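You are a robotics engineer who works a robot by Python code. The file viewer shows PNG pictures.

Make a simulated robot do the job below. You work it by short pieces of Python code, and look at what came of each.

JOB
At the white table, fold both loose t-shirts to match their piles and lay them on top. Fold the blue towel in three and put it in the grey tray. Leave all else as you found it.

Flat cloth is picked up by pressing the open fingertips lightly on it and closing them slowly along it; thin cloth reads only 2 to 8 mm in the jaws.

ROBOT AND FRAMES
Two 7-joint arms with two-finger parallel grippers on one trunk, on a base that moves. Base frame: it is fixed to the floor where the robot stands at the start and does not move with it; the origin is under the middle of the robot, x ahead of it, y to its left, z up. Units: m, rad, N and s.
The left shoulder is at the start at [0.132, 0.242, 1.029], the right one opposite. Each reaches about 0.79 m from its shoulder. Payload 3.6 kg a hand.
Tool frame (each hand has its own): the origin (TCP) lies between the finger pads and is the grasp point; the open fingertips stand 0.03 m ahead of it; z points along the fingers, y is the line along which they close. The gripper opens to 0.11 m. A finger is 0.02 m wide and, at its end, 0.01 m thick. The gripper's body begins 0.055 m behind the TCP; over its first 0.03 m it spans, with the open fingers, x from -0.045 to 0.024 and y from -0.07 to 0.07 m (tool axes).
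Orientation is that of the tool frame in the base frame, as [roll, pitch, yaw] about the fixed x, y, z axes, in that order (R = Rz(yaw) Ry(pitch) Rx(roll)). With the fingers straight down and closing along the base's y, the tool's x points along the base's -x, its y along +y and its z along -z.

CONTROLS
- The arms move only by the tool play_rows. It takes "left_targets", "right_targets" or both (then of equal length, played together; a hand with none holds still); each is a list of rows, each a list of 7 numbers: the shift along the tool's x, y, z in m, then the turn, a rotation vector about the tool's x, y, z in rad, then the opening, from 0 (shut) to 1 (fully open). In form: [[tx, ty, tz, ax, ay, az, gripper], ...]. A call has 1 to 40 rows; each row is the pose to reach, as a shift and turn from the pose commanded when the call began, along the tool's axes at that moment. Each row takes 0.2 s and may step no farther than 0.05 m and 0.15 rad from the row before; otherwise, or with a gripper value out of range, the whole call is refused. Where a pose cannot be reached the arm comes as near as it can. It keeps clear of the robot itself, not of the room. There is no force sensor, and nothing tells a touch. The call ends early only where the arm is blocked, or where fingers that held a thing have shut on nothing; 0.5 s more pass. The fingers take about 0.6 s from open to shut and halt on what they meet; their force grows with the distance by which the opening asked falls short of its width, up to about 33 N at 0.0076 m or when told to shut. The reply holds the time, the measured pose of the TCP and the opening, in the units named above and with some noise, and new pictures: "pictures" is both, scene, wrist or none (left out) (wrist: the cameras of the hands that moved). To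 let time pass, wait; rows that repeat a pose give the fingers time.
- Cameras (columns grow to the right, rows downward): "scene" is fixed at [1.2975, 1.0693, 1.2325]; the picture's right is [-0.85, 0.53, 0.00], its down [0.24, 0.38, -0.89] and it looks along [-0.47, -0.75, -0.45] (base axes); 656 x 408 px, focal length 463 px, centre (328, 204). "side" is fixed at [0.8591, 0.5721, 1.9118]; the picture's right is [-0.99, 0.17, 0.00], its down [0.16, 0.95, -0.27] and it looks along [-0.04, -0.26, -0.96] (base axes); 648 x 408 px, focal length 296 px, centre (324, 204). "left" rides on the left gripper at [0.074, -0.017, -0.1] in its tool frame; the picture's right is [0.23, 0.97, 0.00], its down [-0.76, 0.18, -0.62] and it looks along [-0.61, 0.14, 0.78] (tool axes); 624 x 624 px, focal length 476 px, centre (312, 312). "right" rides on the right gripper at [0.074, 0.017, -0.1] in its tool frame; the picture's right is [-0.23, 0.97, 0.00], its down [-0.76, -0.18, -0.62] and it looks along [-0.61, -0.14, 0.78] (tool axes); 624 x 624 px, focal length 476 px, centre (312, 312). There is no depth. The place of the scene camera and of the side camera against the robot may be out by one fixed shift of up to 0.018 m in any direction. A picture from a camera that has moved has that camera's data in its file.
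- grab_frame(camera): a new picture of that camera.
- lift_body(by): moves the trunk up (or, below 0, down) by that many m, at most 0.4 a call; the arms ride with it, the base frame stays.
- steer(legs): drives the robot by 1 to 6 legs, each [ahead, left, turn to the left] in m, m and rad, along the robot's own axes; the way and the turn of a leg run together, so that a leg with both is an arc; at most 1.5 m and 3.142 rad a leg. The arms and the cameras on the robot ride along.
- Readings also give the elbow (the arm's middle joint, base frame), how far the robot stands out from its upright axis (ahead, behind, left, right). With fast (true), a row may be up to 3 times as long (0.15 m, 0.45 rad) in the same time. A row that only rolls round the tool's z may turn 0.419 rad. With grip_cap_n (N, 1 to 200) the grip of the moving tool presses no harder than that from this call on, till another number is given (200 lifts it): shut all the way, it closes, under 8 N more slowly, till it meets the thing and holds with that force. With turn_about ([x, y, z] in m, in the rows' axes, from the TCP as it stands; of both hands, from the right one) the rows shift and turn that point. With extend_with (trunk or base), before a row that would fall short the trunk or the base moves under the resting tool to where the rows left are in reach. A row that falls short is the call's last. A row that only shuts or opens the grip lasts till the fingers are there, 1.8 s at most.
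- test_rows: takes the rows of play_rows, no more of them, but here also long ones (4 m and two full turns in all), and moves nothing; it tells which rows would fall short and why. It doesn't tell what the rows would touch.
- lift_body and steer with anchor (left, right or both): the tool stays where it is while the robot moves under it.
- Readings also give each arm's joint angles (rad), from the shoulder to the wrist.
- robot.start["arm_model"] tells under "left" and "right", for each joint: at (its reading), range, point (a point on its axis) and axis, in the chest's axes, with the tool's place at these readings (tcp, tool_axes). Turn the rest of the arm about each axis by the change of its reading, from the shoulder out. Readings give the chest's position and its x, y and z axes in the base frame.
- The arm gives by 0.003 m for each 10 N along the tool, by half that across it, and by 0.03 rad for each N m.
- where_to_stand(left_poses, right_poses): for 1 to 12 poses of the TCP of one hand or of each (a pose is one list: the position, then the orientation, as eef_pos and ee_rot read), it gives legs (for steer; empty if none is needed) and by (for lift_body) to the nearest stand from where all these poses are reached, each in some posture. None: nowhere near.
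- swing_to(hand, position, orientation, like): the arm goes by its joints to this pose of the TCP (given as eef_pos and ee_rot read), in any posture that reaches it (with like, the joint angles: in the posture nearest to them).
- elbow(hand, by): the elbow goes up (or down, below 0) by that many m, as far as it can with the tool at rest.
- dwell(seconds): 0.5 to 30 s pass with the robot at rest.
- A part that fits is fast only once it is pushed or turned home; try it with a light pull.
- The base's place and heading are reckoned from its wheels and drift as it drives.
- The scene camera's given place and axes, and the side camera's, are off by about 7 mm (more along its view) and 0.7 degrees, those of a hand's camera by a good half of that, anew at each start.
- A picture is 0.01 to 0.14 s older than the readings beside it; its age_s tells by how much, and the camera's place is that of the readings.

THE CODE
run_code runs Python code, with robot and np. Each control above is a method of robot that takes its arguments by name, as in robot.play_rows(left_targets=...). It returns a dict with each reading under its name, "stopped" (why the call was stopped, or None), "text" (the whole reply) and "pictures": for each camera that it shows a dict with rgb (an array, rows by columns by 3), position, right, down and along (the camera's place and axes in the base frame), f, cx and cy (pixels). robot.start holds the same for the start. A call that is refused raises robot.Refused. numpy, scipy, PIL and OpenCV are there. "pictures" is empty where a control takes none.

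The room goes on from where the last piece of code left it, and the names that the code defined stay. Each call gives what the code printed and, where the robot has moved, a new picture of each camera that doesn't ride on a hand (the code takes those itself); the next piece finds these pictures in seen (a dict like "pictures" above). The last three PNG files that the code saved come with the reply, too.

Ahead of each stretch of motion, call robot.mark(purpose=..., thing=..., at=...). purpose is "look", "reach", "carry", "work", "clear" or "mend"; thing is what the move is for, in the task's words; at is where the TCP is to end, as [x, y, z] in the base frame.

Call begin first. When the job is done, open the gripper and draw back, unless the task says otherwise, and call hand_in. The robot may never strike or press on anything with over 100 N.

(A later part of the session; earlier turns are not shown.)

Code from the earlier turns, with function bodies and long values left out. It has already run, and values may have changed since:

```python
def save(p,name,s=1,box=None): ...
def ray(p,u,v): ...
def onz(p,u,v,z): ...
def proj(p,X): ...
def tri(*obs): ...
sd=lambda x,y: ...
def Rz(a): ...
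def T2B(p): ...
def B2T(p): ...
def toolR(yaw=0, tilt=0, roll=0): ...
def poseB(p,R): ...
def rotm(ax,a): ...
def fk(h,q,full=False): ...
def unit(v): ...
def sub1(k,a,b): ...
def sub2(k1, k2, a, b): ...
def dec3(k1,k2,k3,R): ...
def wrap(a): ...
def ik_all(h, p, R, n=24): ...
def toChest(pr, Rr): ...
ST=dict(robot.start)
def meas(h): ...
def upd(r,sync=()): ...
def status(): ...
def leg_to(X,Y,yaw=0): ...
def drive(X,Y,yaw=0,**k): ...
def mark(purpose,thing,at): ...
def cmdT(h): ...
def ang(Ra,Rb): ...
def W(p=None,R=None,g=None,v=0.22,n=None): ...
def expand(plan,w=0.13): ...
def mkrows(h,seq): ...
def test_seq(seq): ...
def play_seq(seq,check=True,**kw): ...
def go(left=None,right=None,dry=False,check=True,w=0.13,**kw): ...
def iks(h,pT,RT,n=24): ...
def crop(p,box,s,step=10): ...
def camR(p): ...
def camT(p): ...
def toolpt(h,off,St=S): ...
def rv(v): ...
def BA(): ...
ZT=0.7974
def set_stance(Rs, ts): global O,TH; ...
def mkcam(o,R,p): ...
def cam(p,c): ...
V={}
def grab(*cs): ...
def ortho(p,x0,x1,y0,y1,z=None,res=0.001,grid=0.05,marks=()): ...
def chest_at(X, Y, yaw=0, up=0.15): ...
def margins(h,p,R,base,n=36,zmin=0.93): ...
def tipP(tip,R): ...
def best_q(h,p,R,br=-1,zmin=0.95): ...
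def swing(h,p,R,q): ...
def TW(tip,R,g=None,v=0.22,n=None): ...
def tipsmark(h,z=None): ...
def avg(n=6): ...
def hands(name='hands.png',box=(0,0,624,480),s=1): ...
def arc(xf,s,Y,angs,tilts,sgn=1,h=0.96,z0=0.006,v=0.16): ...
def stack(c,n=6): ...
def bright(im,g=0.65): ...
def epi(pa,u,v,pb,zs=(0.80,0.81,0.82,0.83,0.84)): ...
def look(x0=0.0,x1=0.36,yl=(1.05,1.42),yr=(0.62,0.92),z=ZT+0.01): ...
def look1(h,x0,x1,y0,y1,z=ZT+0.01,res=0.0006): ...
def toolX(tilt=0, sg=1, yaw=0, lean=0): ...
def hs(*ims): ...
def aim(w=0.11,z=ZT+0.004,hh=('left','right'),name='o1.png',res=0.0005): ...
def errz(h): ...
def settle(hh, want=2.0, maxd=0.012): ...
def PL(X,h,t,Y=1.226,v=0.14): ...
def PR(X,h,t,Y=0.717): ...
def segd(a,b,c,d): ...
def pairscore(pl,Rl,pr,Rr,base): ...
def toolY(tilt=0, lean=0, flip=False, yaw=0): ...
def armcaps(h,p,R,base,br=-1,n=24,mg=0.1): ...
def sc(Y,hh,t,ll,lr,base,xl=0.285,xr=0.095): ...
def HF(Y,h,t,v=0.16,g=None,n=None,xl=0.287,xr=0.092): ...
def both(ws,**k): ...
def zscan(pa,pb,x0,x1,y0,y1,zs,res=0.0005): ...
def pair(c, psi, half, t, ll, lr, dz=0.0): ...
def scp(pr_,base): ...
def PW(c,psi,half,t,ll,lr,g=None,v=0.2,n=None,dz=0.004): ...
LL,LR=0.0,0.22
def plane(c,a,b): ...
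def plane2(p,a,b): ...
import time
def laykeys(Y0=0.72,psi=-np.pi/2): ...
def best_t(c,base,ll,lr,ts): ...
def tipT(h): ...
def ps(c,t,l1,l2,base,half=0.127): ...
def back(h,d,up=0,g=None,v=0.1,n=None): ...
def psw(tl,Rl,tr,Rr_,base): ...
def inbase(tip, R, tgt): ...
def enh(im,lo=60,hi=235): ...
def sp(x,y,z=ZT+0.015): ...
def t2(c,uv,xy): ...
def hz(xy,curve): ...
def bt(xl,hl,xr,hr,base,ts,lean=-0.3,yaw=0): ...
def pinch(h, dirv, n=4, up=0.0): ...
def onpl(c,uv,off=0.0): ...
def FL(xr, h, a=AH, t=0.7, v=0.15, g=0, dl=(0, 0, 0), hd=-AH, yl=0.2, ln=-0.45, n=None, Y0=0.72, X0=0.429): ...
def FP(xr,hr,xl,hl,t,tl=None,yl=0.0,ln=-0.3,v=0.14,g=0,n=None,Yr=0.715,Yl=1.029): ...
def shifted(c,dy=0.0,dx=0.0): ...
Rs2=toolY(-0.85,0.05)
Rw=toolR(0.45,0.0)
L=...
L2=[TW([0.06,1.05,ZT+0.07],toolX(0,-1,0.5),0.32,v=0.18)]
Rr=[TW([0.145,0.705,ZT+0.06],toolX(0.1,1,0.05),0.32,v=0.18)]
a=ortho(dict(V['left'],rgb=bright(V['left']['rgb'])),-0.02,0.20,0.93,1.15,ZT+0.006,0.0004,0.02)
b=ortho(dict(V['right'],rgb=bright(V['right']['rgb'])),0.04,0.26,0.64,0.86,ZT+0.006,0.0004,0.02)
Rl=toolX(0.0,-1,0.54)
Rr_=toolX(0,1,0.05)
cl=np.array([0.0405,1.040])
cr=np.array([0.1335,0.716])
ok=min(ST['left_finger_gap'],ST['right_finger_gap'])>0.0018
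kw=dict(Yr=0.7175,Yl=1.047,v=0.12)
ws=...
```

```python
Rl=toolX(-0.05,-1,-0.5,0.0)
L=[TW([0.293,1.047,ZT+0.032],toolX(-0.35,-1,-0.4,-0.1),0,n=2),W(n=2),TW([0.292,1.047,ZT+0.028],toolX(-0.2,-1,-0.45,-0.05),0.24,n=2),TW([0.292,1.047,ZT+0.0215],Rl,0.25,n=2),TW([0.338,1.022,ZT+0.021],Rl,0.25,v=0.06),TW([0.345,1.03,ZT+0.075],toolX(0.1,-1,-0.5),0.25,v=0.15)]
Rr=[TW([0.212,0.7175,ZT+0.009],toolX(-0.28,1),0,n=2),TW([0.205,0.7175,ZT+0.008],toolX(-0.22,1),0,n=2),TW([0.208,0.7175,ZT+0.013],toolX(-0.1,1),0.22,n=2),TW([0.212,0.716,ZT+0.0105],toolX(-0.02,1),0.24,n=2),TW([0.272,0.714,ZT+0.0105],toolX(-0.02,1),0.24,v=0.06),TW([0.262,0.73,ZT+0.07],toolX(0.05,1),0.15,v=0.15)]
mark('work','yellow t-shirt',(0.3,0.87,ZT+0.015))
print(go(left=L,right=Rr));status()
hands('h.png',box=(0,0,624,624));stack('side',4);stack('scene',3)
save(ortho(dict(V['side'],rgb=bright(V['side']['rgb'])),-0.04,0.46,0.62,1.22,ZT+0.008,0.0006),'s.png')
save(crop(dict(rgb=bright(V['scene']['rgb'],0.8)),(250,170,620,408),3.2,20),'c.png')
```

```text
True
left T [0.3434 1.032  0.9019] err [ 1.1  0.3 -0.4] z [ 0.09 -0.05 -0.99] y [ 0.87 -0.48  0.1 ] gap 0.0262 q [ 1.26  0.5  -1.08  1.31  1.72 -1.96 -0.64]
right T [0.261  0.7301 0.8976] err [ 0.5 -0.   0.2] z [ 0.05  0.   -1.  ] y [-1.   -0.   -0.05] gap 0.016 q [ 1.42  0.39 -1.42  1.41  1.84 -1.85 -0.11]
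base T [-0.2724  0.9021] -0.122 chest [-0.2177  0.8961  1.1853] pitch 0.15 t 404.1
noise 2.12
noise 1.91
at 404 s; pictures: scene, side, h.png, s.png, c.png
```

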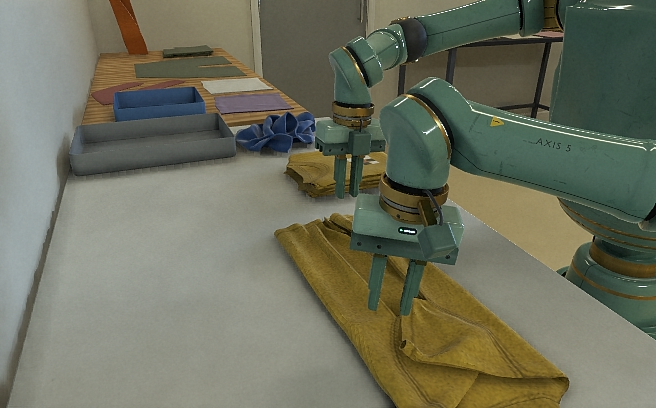

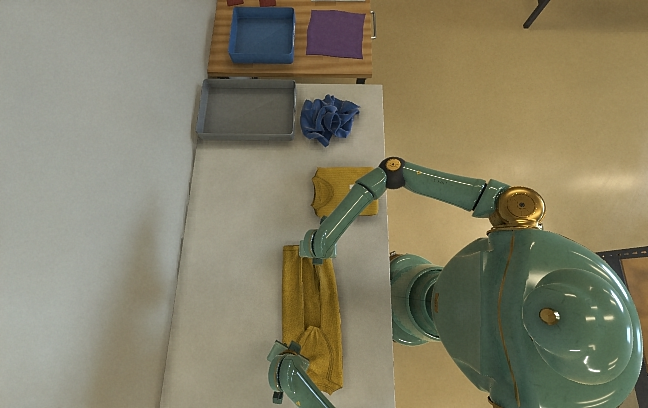

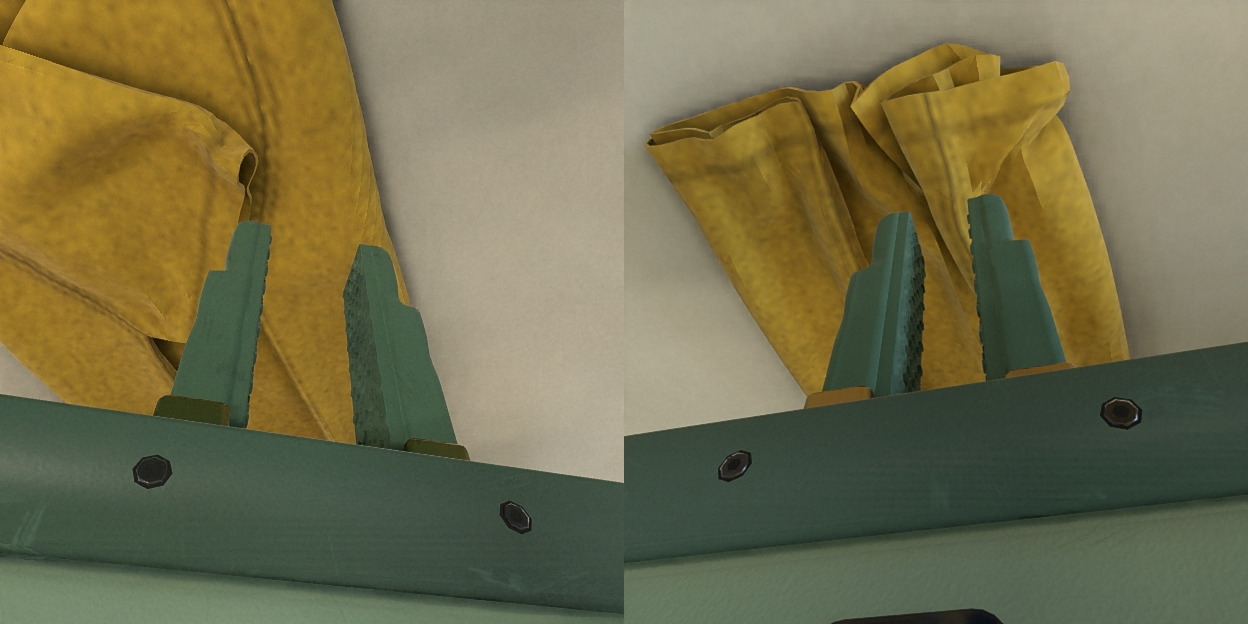

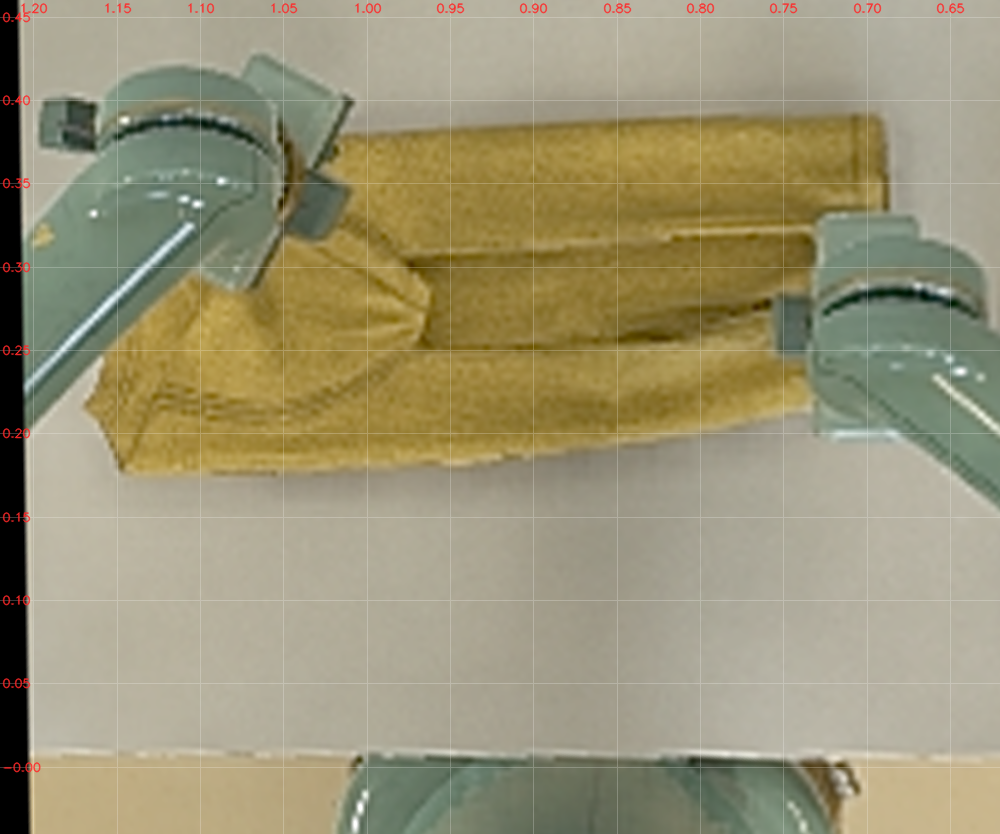

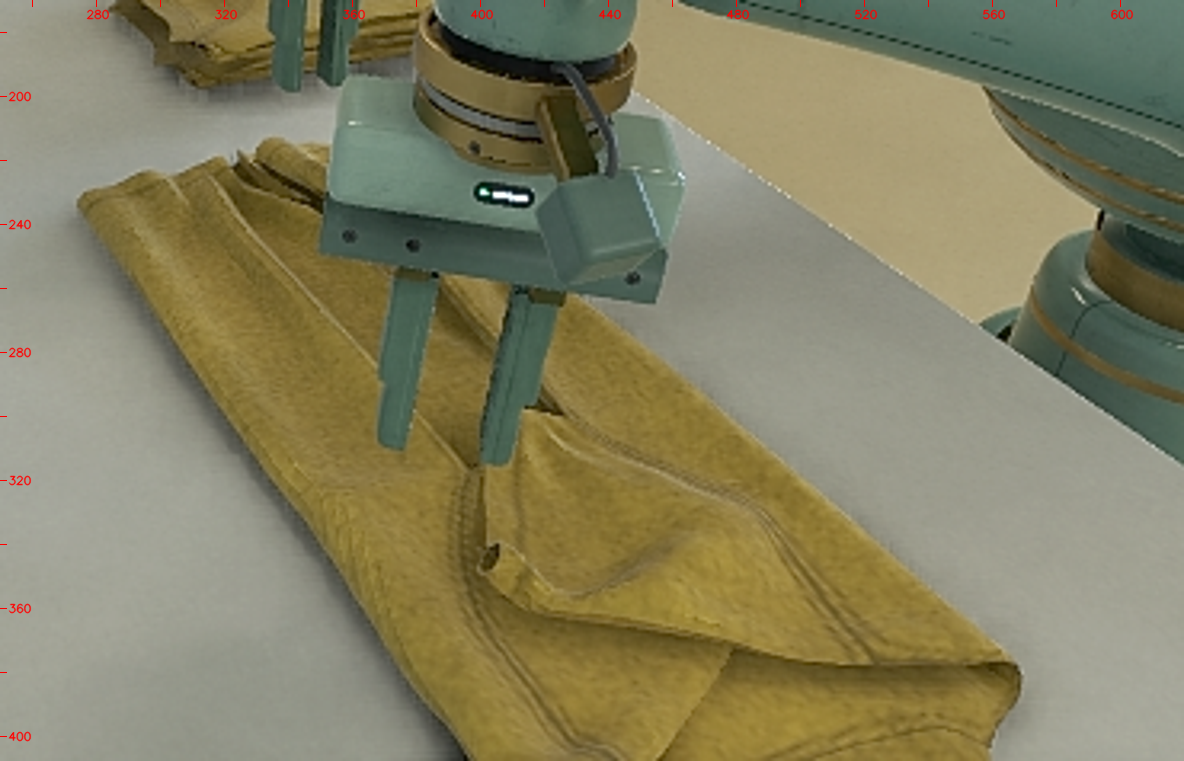

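```python
print(LL,LR)
t0=time.time()
def hs_(Y,h,t,l1,l2,base,xl=0.374,xr=0.228): return float(psw([xl,Y,ZT+h+0.004],toolY(t,l1,True),[xr,Y,ZT+h],toolY(t,l2),base)[0])
for l1,l2 in[(0.0,0.3),(0.1,0.4),(0.2,0.5)]:
  for yaw in(-0.45,-0.65):
    print('leans',l1,l2,'yaw',yaw)
    for nm,h,t,xl,xr in[('start',0.003,0,0.374,0.228),('apex',0.21,-0.3,0.365,0.195),('end',0.035,-0.6,0.362,0.195)]:
        print('   ',nm,[(dy,round(hs_(1.0-dy,h,t,l1,l2,(-0.245,1.0,yaw,0.15),xl,xr),3)) for dy in(0.0,0.08,0.16,0.24,0.32,0.4)])
print(time.time()-t0)
```

```text
0.0 0.22
leans 0.0 0.3 yaw -0.45
    start [(0.0, -1.0), (0.08, 0.056), (0.16, 0.06), (0.24, -1.0), (0.32, -1.0), (0.4, -1.0)]
    apex [(0.0, -1.0), (0.08, 0.034), (0.16, 0.081), (0.24, 0.091), (0.32, -1.0), (0.4, -1.0)]
    end [(0.0, -1.0), (0.08, -1.0), (0.16, 0.047), (0.24, 0.092), (0.32, -1.0), (0.4, -1.0)]
leans 0.0 0.3 yaw -0.65
    start [(0.0, -1.0), (0.08, -1.0), (0.16, 0.043), (0.24, 0.068), (0.32, -1.0), (0.4, -1.0)]
    apex [(0.0, -1.0), (0.08, -1.0), (0.16, 0.033), (0.24, 0.073), (0.32, 0.099), (0.4, -1.0)]
    end [(0.0, -1.0), (0.08, -1.0), (0.16, -1.0), (0.24, 0.043), (0.32, 0.079), (0.4, -1.0)]
leans 0.1 0.4 yaw -0.45
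    start [(0.0, -1.0), (0.08, 0.064), (0.16, 0.075), (0.24, -1.0), (0.32, -1.0), (0.4, -1.0)]
    apex [(0.0, -1.0), (0.08, 0.04), (0.16, 0.088), (0.24, 0.099), (0.32, -1.0), (0.4, -1.0)]
    end [(0.0, -1.0), (0.08, -1.0), (0.16, 0.056), (0.24, 0.096), (0.32, 0.079), (0.4, -1.0)]
leans 0.1 0.4 yaw -0.65
    start [(0.0, -1.0), (0.08, -1.0), (0.16, 0.054), (0.24, 0.075), (0.32, -1.0), (0.4, -1.0)]
    apex [(0.0, -1.0), (0.08, -1.0), (0.16, 0.042), (0.24, 0.083), (0.32, 0.099), (0.4, -1.0)]
    end [(0.0, -1.0), (0.08, -1.0), (0.16, -1.0), (0.24, 0.054), (0.32, 0.091), (0.4, 0.08)]
leans 0.2 0.5 yaw -0.45
    start [(0.0, 0.024), (0.08, 0.071), (0.16, 0.073), (0.24, -1.0), (0.32, -1.0), (0.4, -1.0)]
    apex [(0.0, -1.0), (0.08, 0.045), (0.16, 0.094), (0.24, 0.097), (0.32, 0.044), (0.4, -1.0)]
    end [(0.0, -1.0), (0.08, -1.0), (0.16, 0.065), (0.24, 0.094), (0.32, 0.092), (0.4, -1.0)]
leans 0.2 0.5 yaw -0.65
    start [(0.0, -1.0), (0.08, 0.024), (0.16, 0.064), (0.24, 0.073), (0.32, -1.0), (0.4, -1.0)]
    apex [(0.0, -1.0), (0.08, -1.0), (0.16, 0.05), (0.24, 0.093), (0.32, 0.097), (0.4, -1.0)]
    end [(0.0, -1.0), (0.08, -1.0), (0.16, 0.024), (0.24, 0.065), (0.32, 0.094), (0.4, 0.094)]
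3.405686378479004
at 404 s; pictures: none, as the robot has not moved
```

```python
l1,l2=0.12,0.45
for yaw in(-0.35,-0.5,-0.65):
    print('yaw',yaw)
    for nm,h,t,xl,xr in[('start',0.003,0,0.374,0.228),('apex',0.2,0.0,0.368,0.195),('apex',0.2,-0.2,0.368,0.195),('end',0.035,-0.35,0.365,0.195)]:
        r_=[(round(dy,2),hs_(1.0-dy,h,t,l1,l2,(-0.238,1.0,yaw,0.15),xl,xr)) for dy in np.arange(-0.08,0.45,0.02)]
        g_=[d for d,s in r_ if s>0.02];print('   ',nm,t,min(g_),max(g_))
```

```text
yaw -0.35
    start 0 -0.04 0.16
    apex 0.0 -0.04 0.2
    apex -0.2 0.0 0.24
    end -0.35 0.02 0.26
yaw -0.5
    start 0 0.02 0.22
    apex 0.0 0.02 0.26
    apex -0.2 0.06 0.3
    end -0.35 0.08 0.32
yaw -0.65
    start 0 0.08 0.28
    apex 0.0 0.06 0.3
    apex -0.2 0.1 0.34
    end -0.35 0.12 0.36
at 404 s; pictures: none, as the robot has not moved
```

```python
tg=(-0.242,0.905,-0.5);LL,LR=0.1,0.42
a=inbase([0.372,0.70,ZT+0.08],toolY(0,LL,True),tg);b=inbase([0.215,0.70,ZT+0.075],toolY(0,LR),tg);print(a[0],b[0])
L=[TW(a[0],a[1],0.32)];Rr=[TW(b[0],b[1],0.32)]
seq=expand({'left':L,'right':Rr})
for i in range(0,len(seq['left']),2):
    p,q=seq['left'][i],seq['right'][i];print(i,np.round(pairscore(p[0],p[1],q[0],q[1],(-0.2725,0.902,-0.122,0.15)),3))
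mark('reach','yellow t-shirt',(0.3,0.70,ZT+0.075))
if go(left=L,right=Rr):
    r=drive(*tg);print(r['stopped'])
status()
stack('left',3);stack('right',3);stack('side',4);grab('scene')
save(np.concatenate([bright(V['left']['rgb'][:470]),bright(V['right']['rgb'][:470])],1),'h.png')
a=ortho(dict(V['left'],rgb=bright(V['left']['rgb'])),0.19,0.43,0.62,0.84,ZT+0.012,0.0004,0.02)
b=ortho(dict(V['right'],rgb=bright(V['right']['rgb'])),0.19,0.43,0.62,0.84,ZT+0.012,0.0004,0.02)
save(np.concatenate([a,b],1),'o.png')
save(ortho(dict(V['side'],rgb=bright(V['side']['rgb'])),-0.04,0.46,0.62,1.22,ZT+0.008,0.0006),'s.png')
```

```text
[0.3739 0.9378 0.8774] [0.228  0.88   0.8724]
0 [0.157 0.194 0.255 0.24  0.87  0.786]
2 [0.156 0.16  0.245 0.231 0.801 0.782]
4 [0.129 0.129 0.221 0.218 0.664 0.717]
6 [0.104 0.104 0.21  0.198 0.593 0.676]
8 [0.09  0.09  0.198 0.176 0.517 0.624]
None
left T [0.3714 0.7082 0.9072] err [0. 0. 0.] z [ 0.1  0.  -1. ] y [ 0.01 -1.    0.  ] gap 0.0352 q [ 1.38  0.13 -1.11  0.87  1.6  -1.96 -1.36]
right T [0.2047 0.7062 0.9004] err [0. 0. 0.] z [ 0.41  0.01 -0.91] y [-0.01  1.    0.  ] gap 0.035 q [ 1.35  0.24 -1.49  1.73  1.36 -1.64  1.48]
base T [-0.2423  0.9034] -0.485 chest [-0.1945  0.8812  1.1857] pitch 0.149 t 408.3
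noise 2.61
noise 5.45
noise 2.12
at 408 s; pictures: scene, side, h.png, o.png, s.png
```

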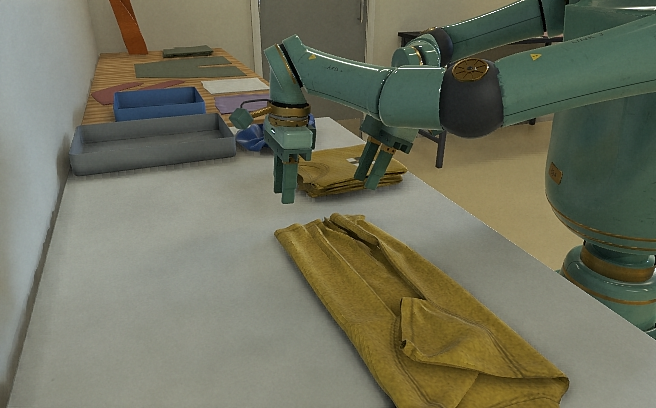

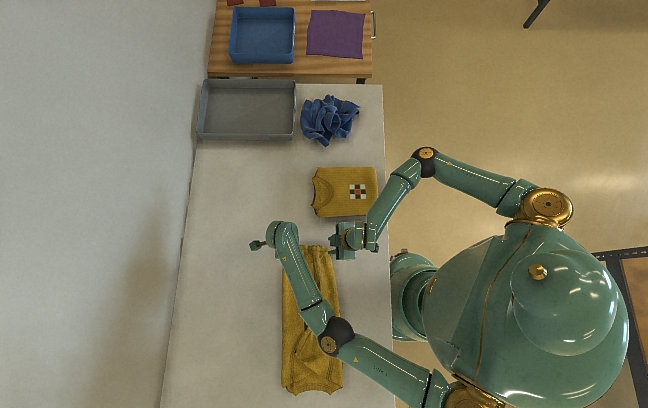

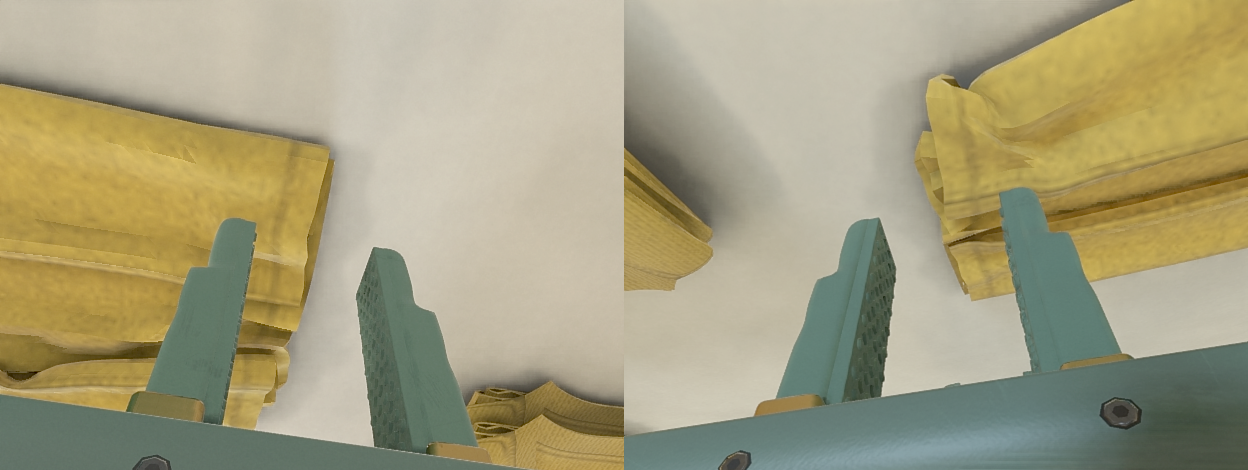

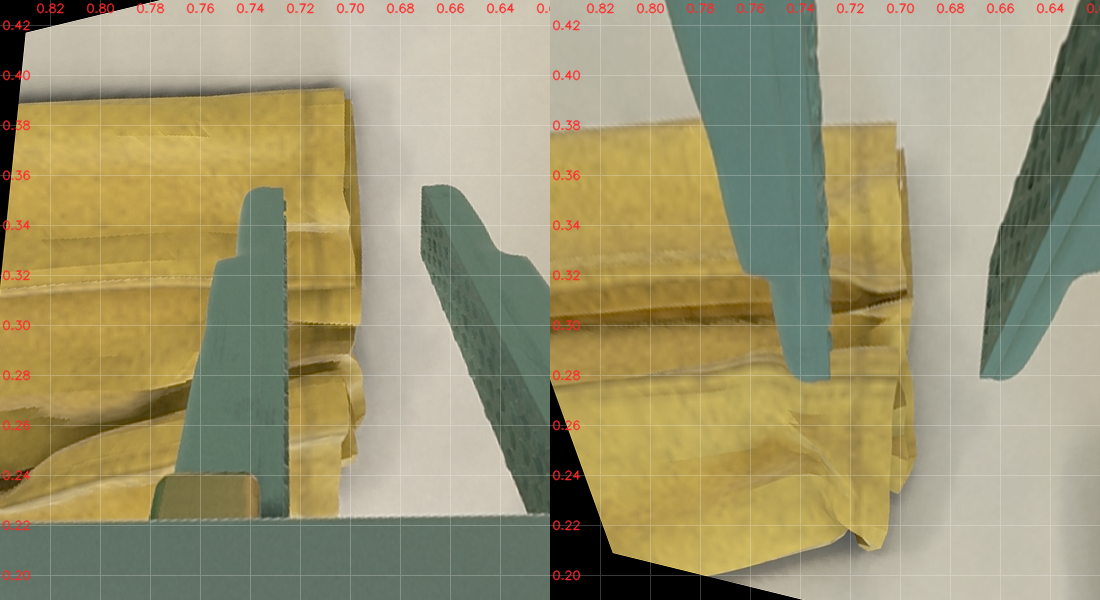

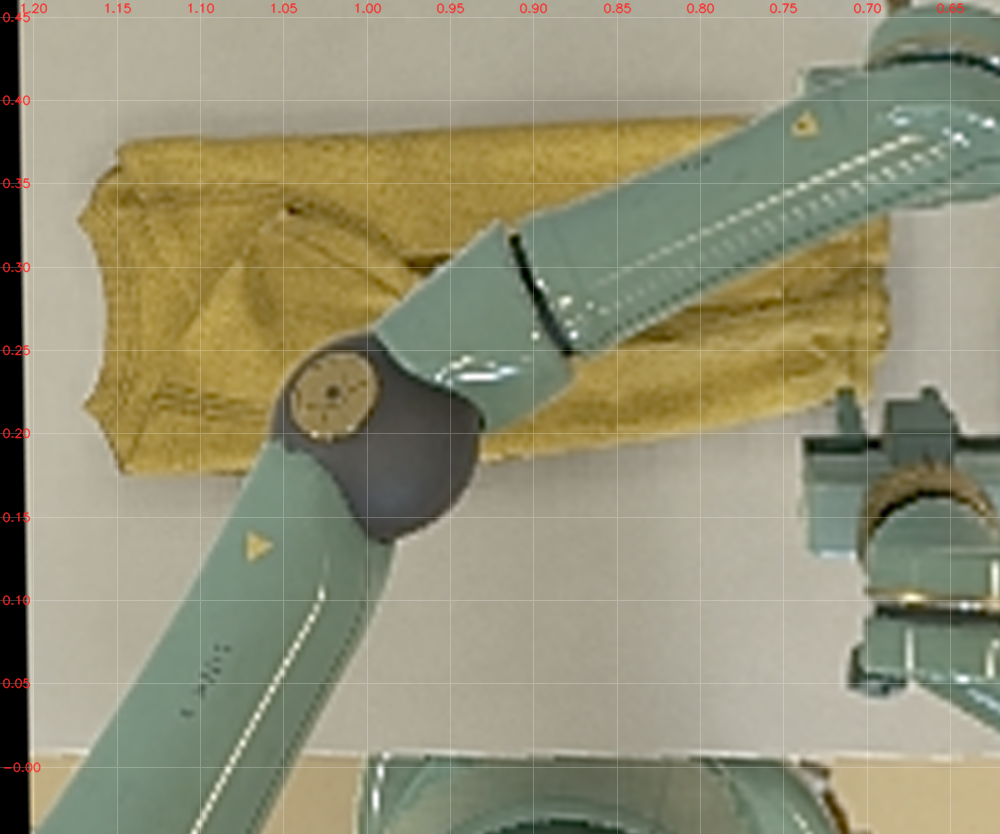

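```python
Rl=toolY(0,0.08,True);Rr_=toolY(0,0.3)
cl=np.array([0.375,0.7205]);cr=np.array([0.227,0.7245])
print(psw([*cl,ZT+0.008],Rl,[*cr,ZT+0.006],Rr_,(-0.2423,0.9034,-0.485,0.15)))
mark('reach','yellow t-shirt',(0.3,0.72,ZT+0.006))
print(go(left=[TW([*cl,ZT+0.03],Rl,0.3,v=0.15),TW([*cl,ZT+0.007],Rl,0.3,v=0.06)],right=[TW([*cr,ZT+0.03],Rr_,0.3,v=0.15),TW([*cr,ZT+0.006],Rr_,0.3,v=0.06)]))
settle(('left','right'));status()
hands('h.png')
```

```text
[0.057 0.057 0.201 0.095 0.506 0.294]
True
press {'left': (np.float64(2.5), 'tip z', np.float64(0.0079)), 'right': (np.float64(1.2), 'tip z', np.float64(0.0042))}
left T [0.3721 0.7206 0.8352] err [-0.5  0.2  2.5] z [ 0.08  0.   -1.  ] y [ 0. -1. -0.] gap 0.0322 q [ 1.28  0.11 -1.12  0.75  1.47 -1.76 -1.54]
right T [0.218  0.7249 0.8303] err [-0.   0.4  1.2] z [ 0.3  -0.   -0.96] y [ 0.  1. -0.] gap 0.032 q [ 1.25  0.1  -1.53  1.44  1.34 -1.57  1.36]
base T [-0.2423  0.9033] -0.485 chest [-0.1954  0.8811  1.1857] pitch 0.149 t 410.1
at 410 s; pictures: scene, side, h.png
```

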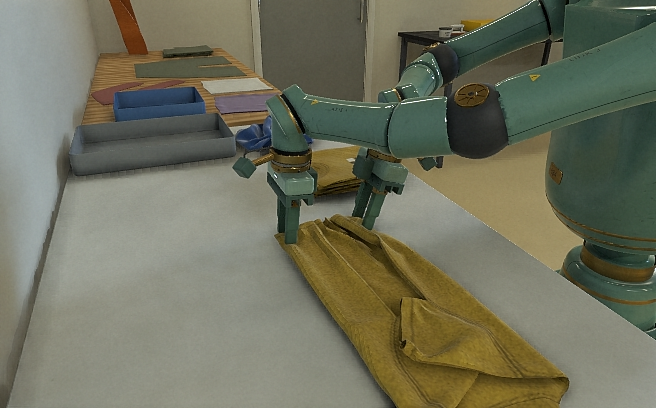

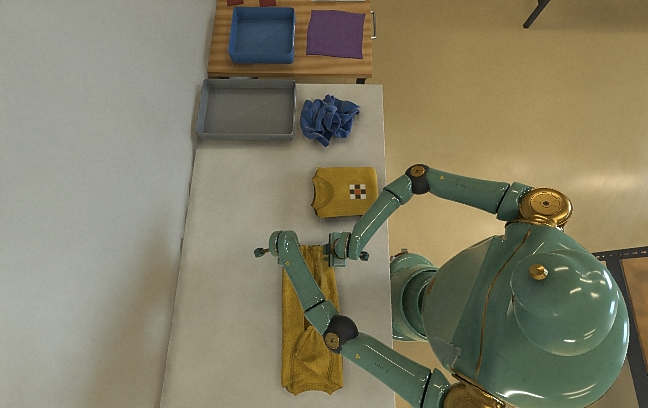

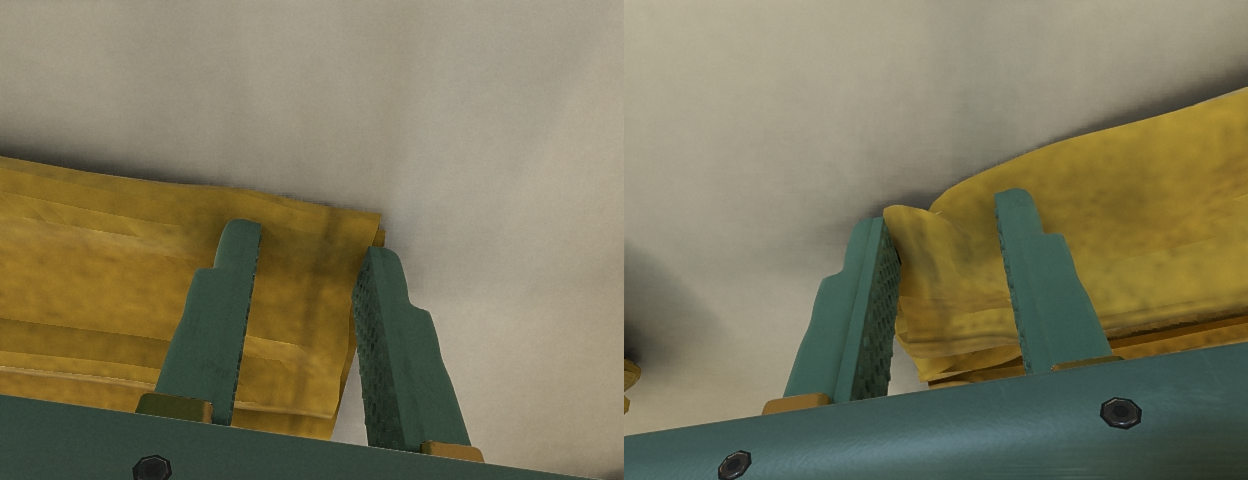

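```python
print(go(left=pinch('left',(0,1)),right=pinch('right',(0,1))));print(ST['left_finger_gap'],ST['right_finger_gap'],tipT('left'),tipT('right'))
def HF2(Y,h,t,v=0.15,g=None,n=None,xl=0.363,xr=0.189,l1=0.1,l2=0.35):
    return TW([xl,Y-0.002,ZT+h+0.004],toolY(t,l1,True),g,v,n),TW([xr,Y+0.002,ZT+h],toolY(t,l2),g,v,n)
if min(ST['left_finger_gap'],ST['right_finger_gap'])>0.003:
    mark('work','yellow t-shirt',(0.276,1.12,ZT+0.04))
    print(both([HF2(0.752,0.04,0.0,v=0.08,xl=0.366,xr=0.193)]));status()
hands('h.png');stack('side',3);grab('scene')
save(crop(dict(rgb=bright(V['scene']['rgb'],0.8)),(250,150,620,408),3.2,20),'c.png')
for Y in(0.9,0.93,0.96): both([HF2(Y,0.19,0.0)],dry=True)
```

```text
True
0.0026 0.0046 [0.375  0.7355 0.8053] [0.227  0.7395 0.8029]
noise 2.12
9 rows; every row is in reach
9 rows; every row is in reach
10 rows; right hand would fall short: row 9, 10 (row 9: joint 2 at its end (1 is at the shoulder); short by 0.005 m and 0.0 rad; no clear posture reaches the last pose from here; it does with the base 0.0 m ahead and 0.1 to the left; with extend_with the robot looks for a place from which the rows are in reach)
at 412 s; pictures: scene, side, h.png, c.png
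```

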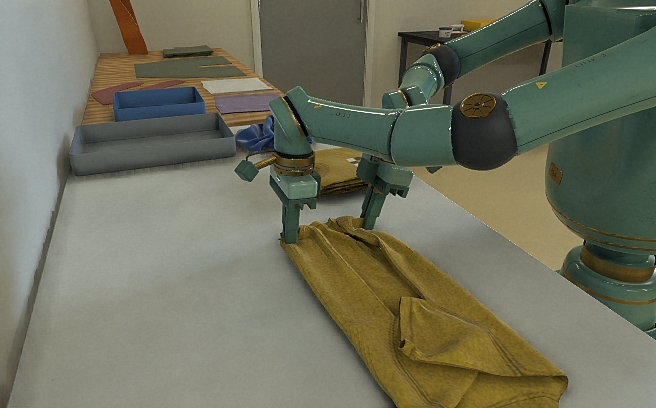

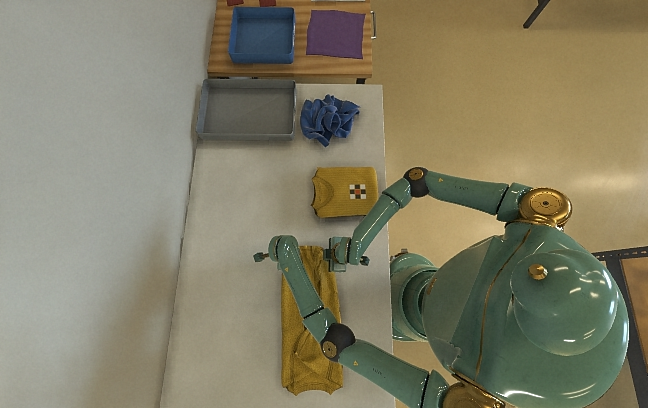

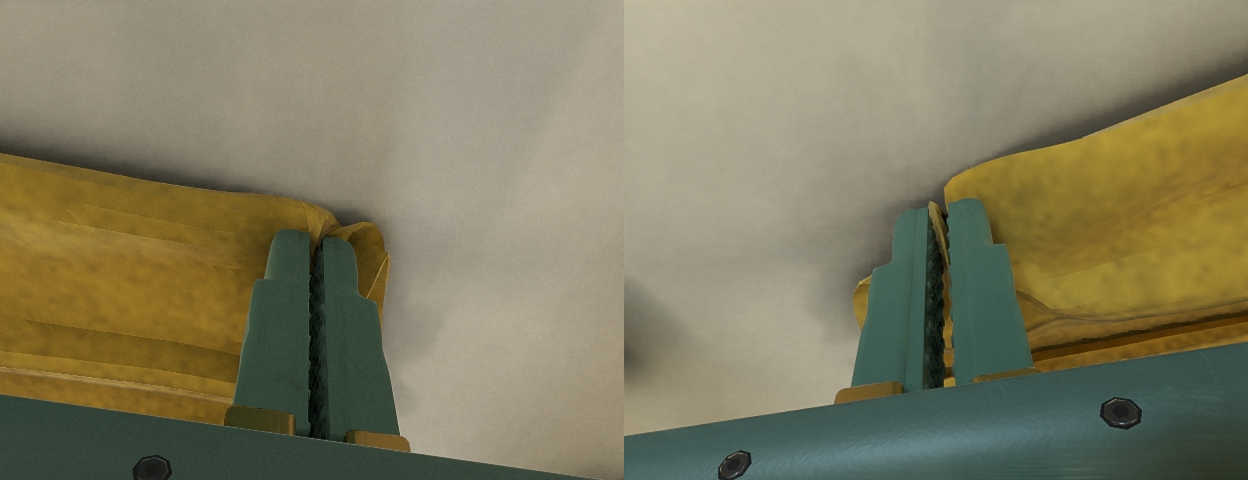

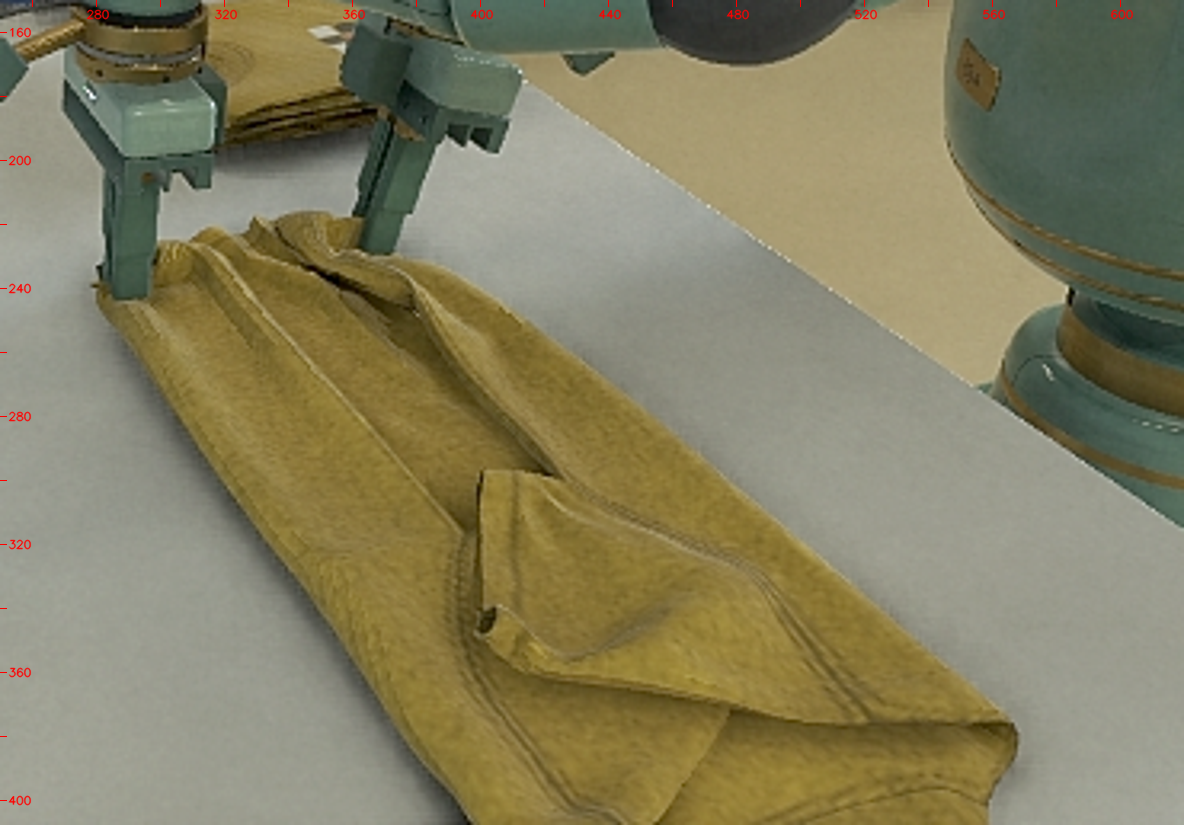

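```python
mark('mend','yellow t-shirt',(0.372,0.72,ZT+0.008))
Rl=toolY(0.25,0.06,True)
print(go(left=[TW([0.375,0.733,ZT+0.016],toolY(0.05,0.08,True),0.15,n=2),TW([0.373,0.718,ZT+0.034],Rl,0.34,v=0.1)]))
stack('left',3);look1('left',0.28,0.44,0.66,0.80,ZT+0.008,0.0003);status()
```

```text
NOT PLAYED: left hand would fall short: row 4 (row 4: the arm is stretched; short by 0.007 m and 0.052 rad; the last pose is in reach with the trunk moved by -0.15 m; with extend_with the robot looks for a place from which the rows are in reach)
False
noise 3.41
left T [0.3722 0.7354 0.8354] err [-0.4 -0.1  0.2] z [ 0.08 -0.   -1.  ] y [ 0. -1.  0.] gap 0.0026 q [ 1.25  0.18 -1.12  0.86  1.48 -1.79 -1.5 ]
right T [0.2178 0.74   0.8312] err [-0.3  0.6 -0.4] z [ 0.3  -0.   -0.95] y [ 0.  1. -0.] gap 0.0046 q [ 1.25  0.07 -1.54  1.44  1.34 -1.58  1.4 ]
base T [-0.2423  0.9033] -0.485 chest [-0.1948  0.8809  1.1856] pitch 0.149 t 411.6
at 412 s; pictures: scene, side, h_left.png
```

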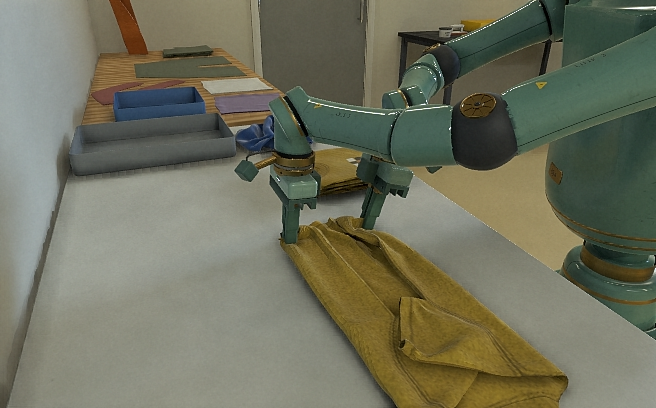

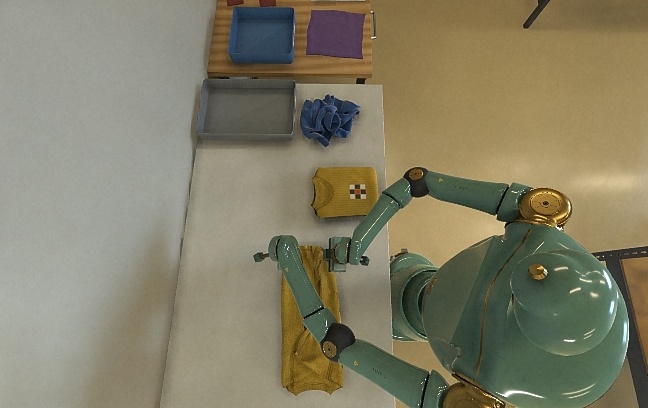

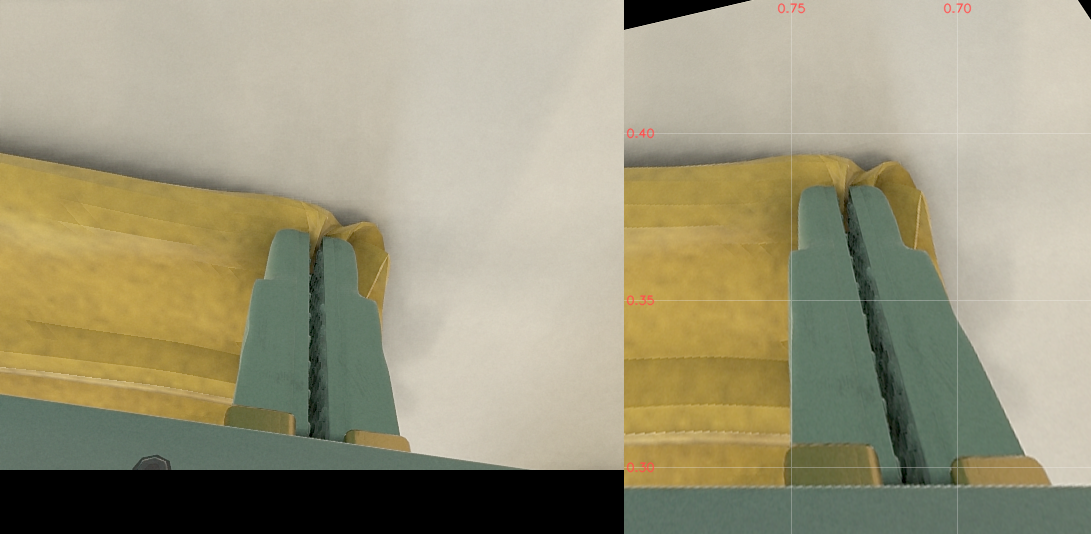

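```python
Rl=toolY(0.14,0.17,True)
print(psw([0.373,0.722,ZT+0.006],Rl,tipT('right'),cmdT('right')[1],(-0.2423,0.9034,-0.485,0.15)))
print(go(left=[TW([0.375,0.734,ZT+0.016],toolY(0.03,0.1,True),0.15,n=2),TW([0.373,0.720,ZT+0.032],Rl,0.34,v=0.1)]))
stack('left',3);look1('left',0.28,0.44,0.66,0.80,ZT+0.008,0.0003);status()
```

```text
[0.023 0.023 0.18  0.153 0.375 0.251]
True
noise 6.43
left T [0.3675 0.7157 0.8595] err [-0.5 -0.1  0.8] z [ 0.17  0.14 -0.98] y [-0.   -0.99 -0.14] gap 0.0376 q [ 1.33  0.05 -1.18  0.76  1.45 -1.92 -1.4 ]
right T [0.2183 0.7401 0.8312] err [ 0.2  0.6 -0.4] z [ 0.3  -0.   -0.95] y [ 0.  1. -0.] gap 0.0046 q [ 1.25  0.07 -1.54  1.44  1.34 -1.58  1.4 ]
base T [-0.2423  0.9033] -0.485 chest [-0.1944  0.8809  1.1856] pitch 0.15 t 413.0
at 413 s; pictures: scene, side, h_left.png
```

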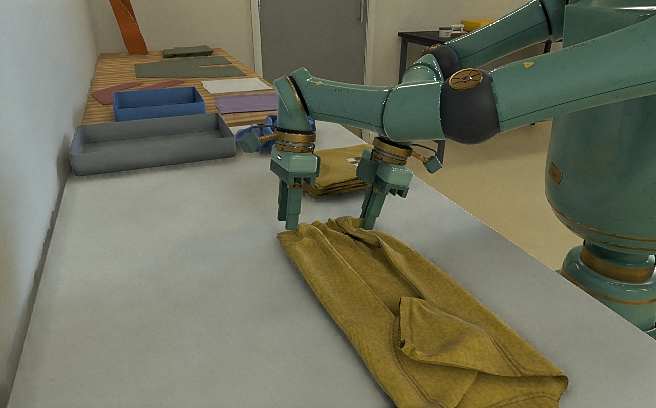

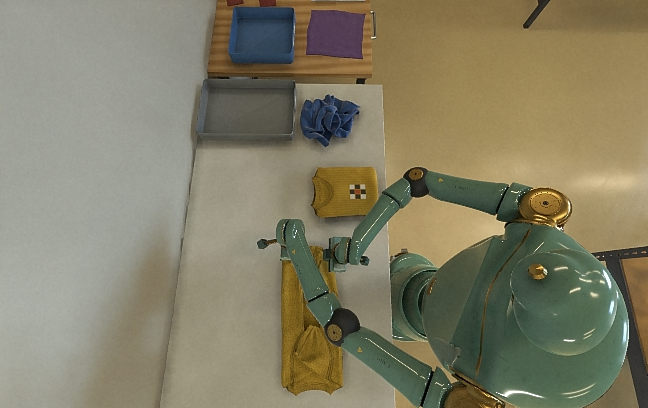

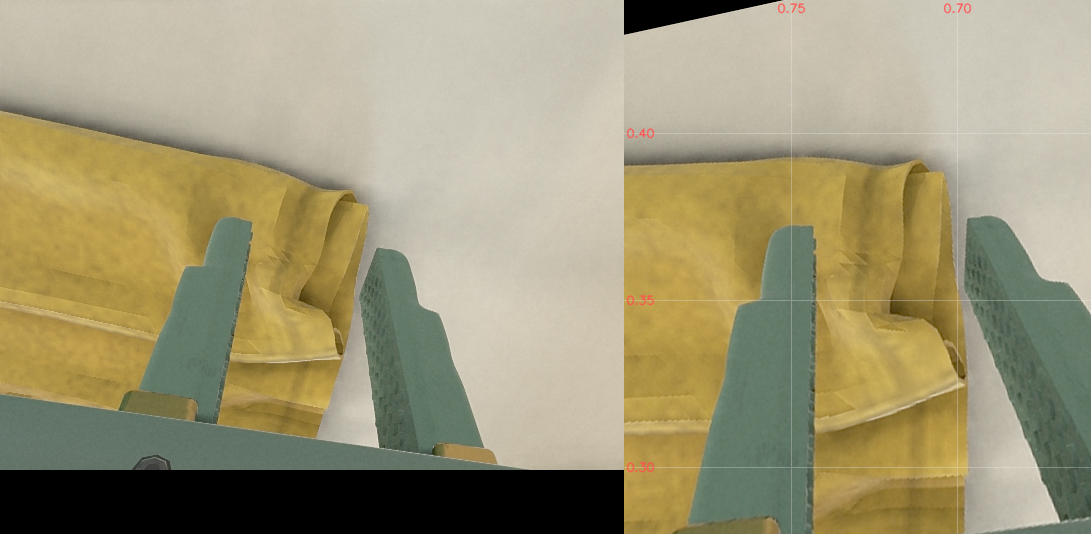

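```python
print(go(left=[TW([0.373,0.718,ZT+0.005],Rl,0.34,v=0.06)]));settle(('left',))
hands('h0.png')
print(go(left=pinch('left',(0,1),n=5,up=-0.0015)));print(ST['left_finger_gap'],tipT('left'))
hands('h.png')
```

```text
True
press {'left': (np.float64(3.2), 'tip z', np.float64(0.0082))}
True
0.008 [0.373  0.7352 0.8034]
at 416 s; pictures: scene, side, h0.png, h.png
```

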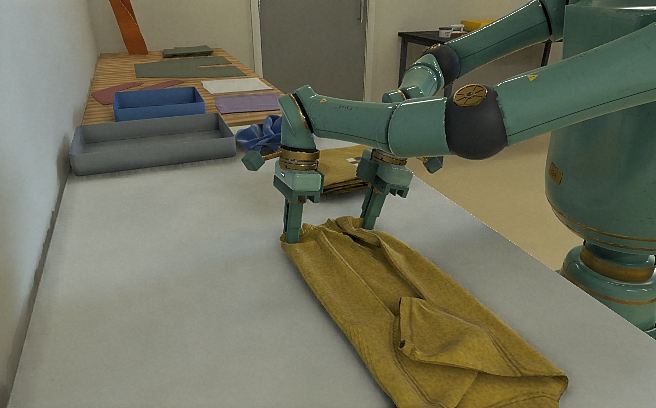

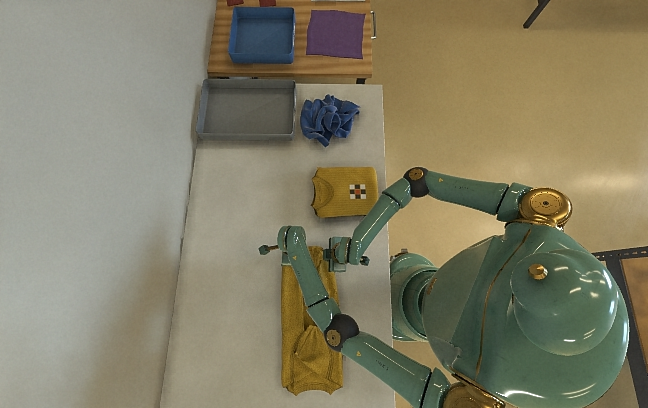

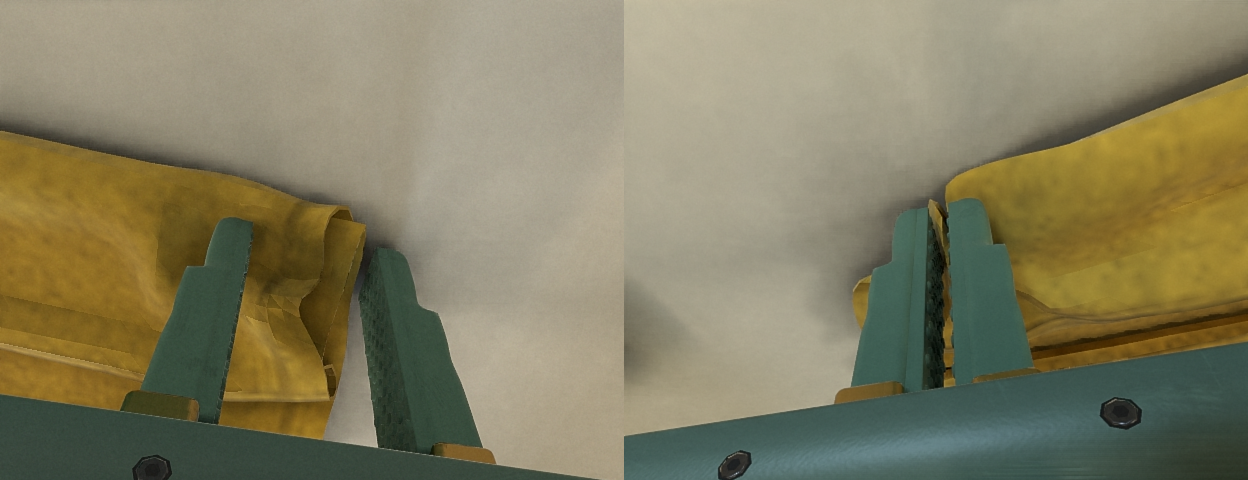

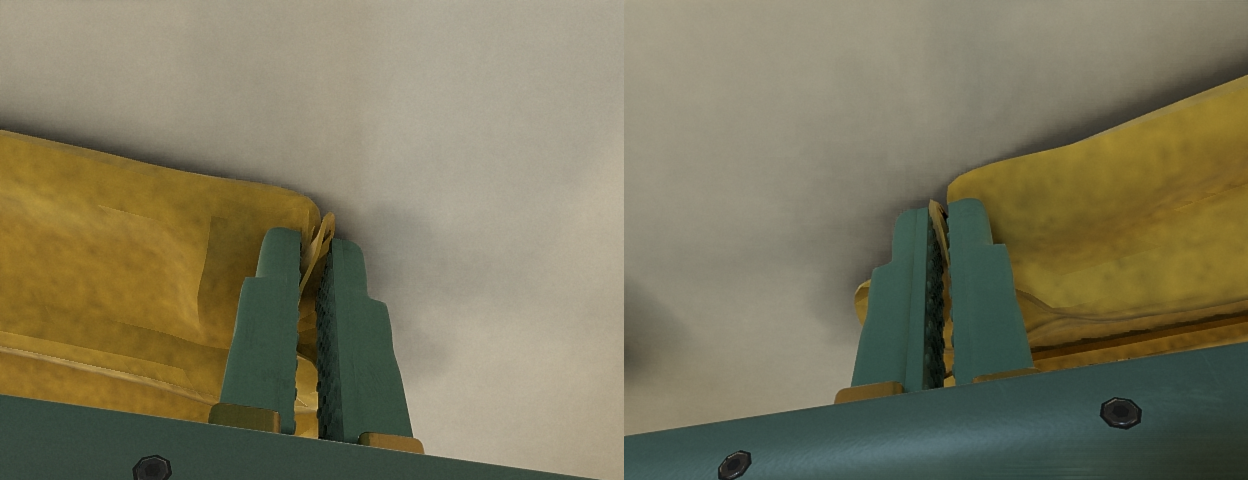

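```python
mark('work','yellow t-shirt',(0.276,0.915,ZT+0.185))
print(both([HF2(0.756,0.04,0.03,v=0.08,xl=0.365,xr=0.195),HF2(0.915,0.182,-0.05,v=0.15,xl=0.362,xr=0.189)]));status()
hands('h.png');stack('side',3);grab('scene')
save(crop(dict(rgb=bright(V['scene']['rgb'],0.8)),(250,60,620,408),2.8,20),'c.png')
cl_,cr_=cmdT('left'),cmdT('right')
for bb in[(-0.24,1.17,-0.5,0.15),(-0.24,1.19,-0.5,0.15),(-0.24,1.21,-0.55,0.15),(-0.24,1.15,-0.42,0.15)]:
    l,r=HF2(1.126,0.04,-0.35)
    print(bb,np.round(pairscore(cl_[0],cl_[1],cr_[0],cr_[1],bb),3),np.round(pairscore(l['p'],l['R'],r['p'],r['R'],bb),3))
```

```text
True
left T [0.3589 0.9145 1.0134] err [-0.1 -0.   0.2] z [ 0.1  -0.04 -0.99] y [-0.   -1.    0.04] gap 0.0043 q [ 1.4   0.87 -1.07  1.72  2.12 -2.23 -1.1 ]
right T [0.1787 0.9178 1.0068] err [-0.1 -0.6 -0.7] z [ 0.34 -0.05 -0.94] y [-0.    1.   -0.05] gap 0.0044 q [ 1.62 -0.38 -1.49  1.46  1.78 -2.01  1.97]
base T [-0.2423  0.9033] -0.485 chest [-0.1942  0.8803  1.1853] pitch 0.15 t 418.5
noise 2.12
(-0.24, 1.17, -0.5, 0.15) [0.08  0.086 0.192 0.165 0.4   0.446] [-1]
(-0.24, 1.19, -0.5, 0.15) [0.042 0.064 0.154 0.177 0.212 0.234] [-1]
(-0.24, 1.21, -0.55, 0.15) [-1] [-1]
(-0.24, 1.15, -0.42, 0.15) [0.06  0.076 0.173 0.154 0.301 0.425] [-1]
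at 419 s; pictures: scene, side, h.png, c.png
```

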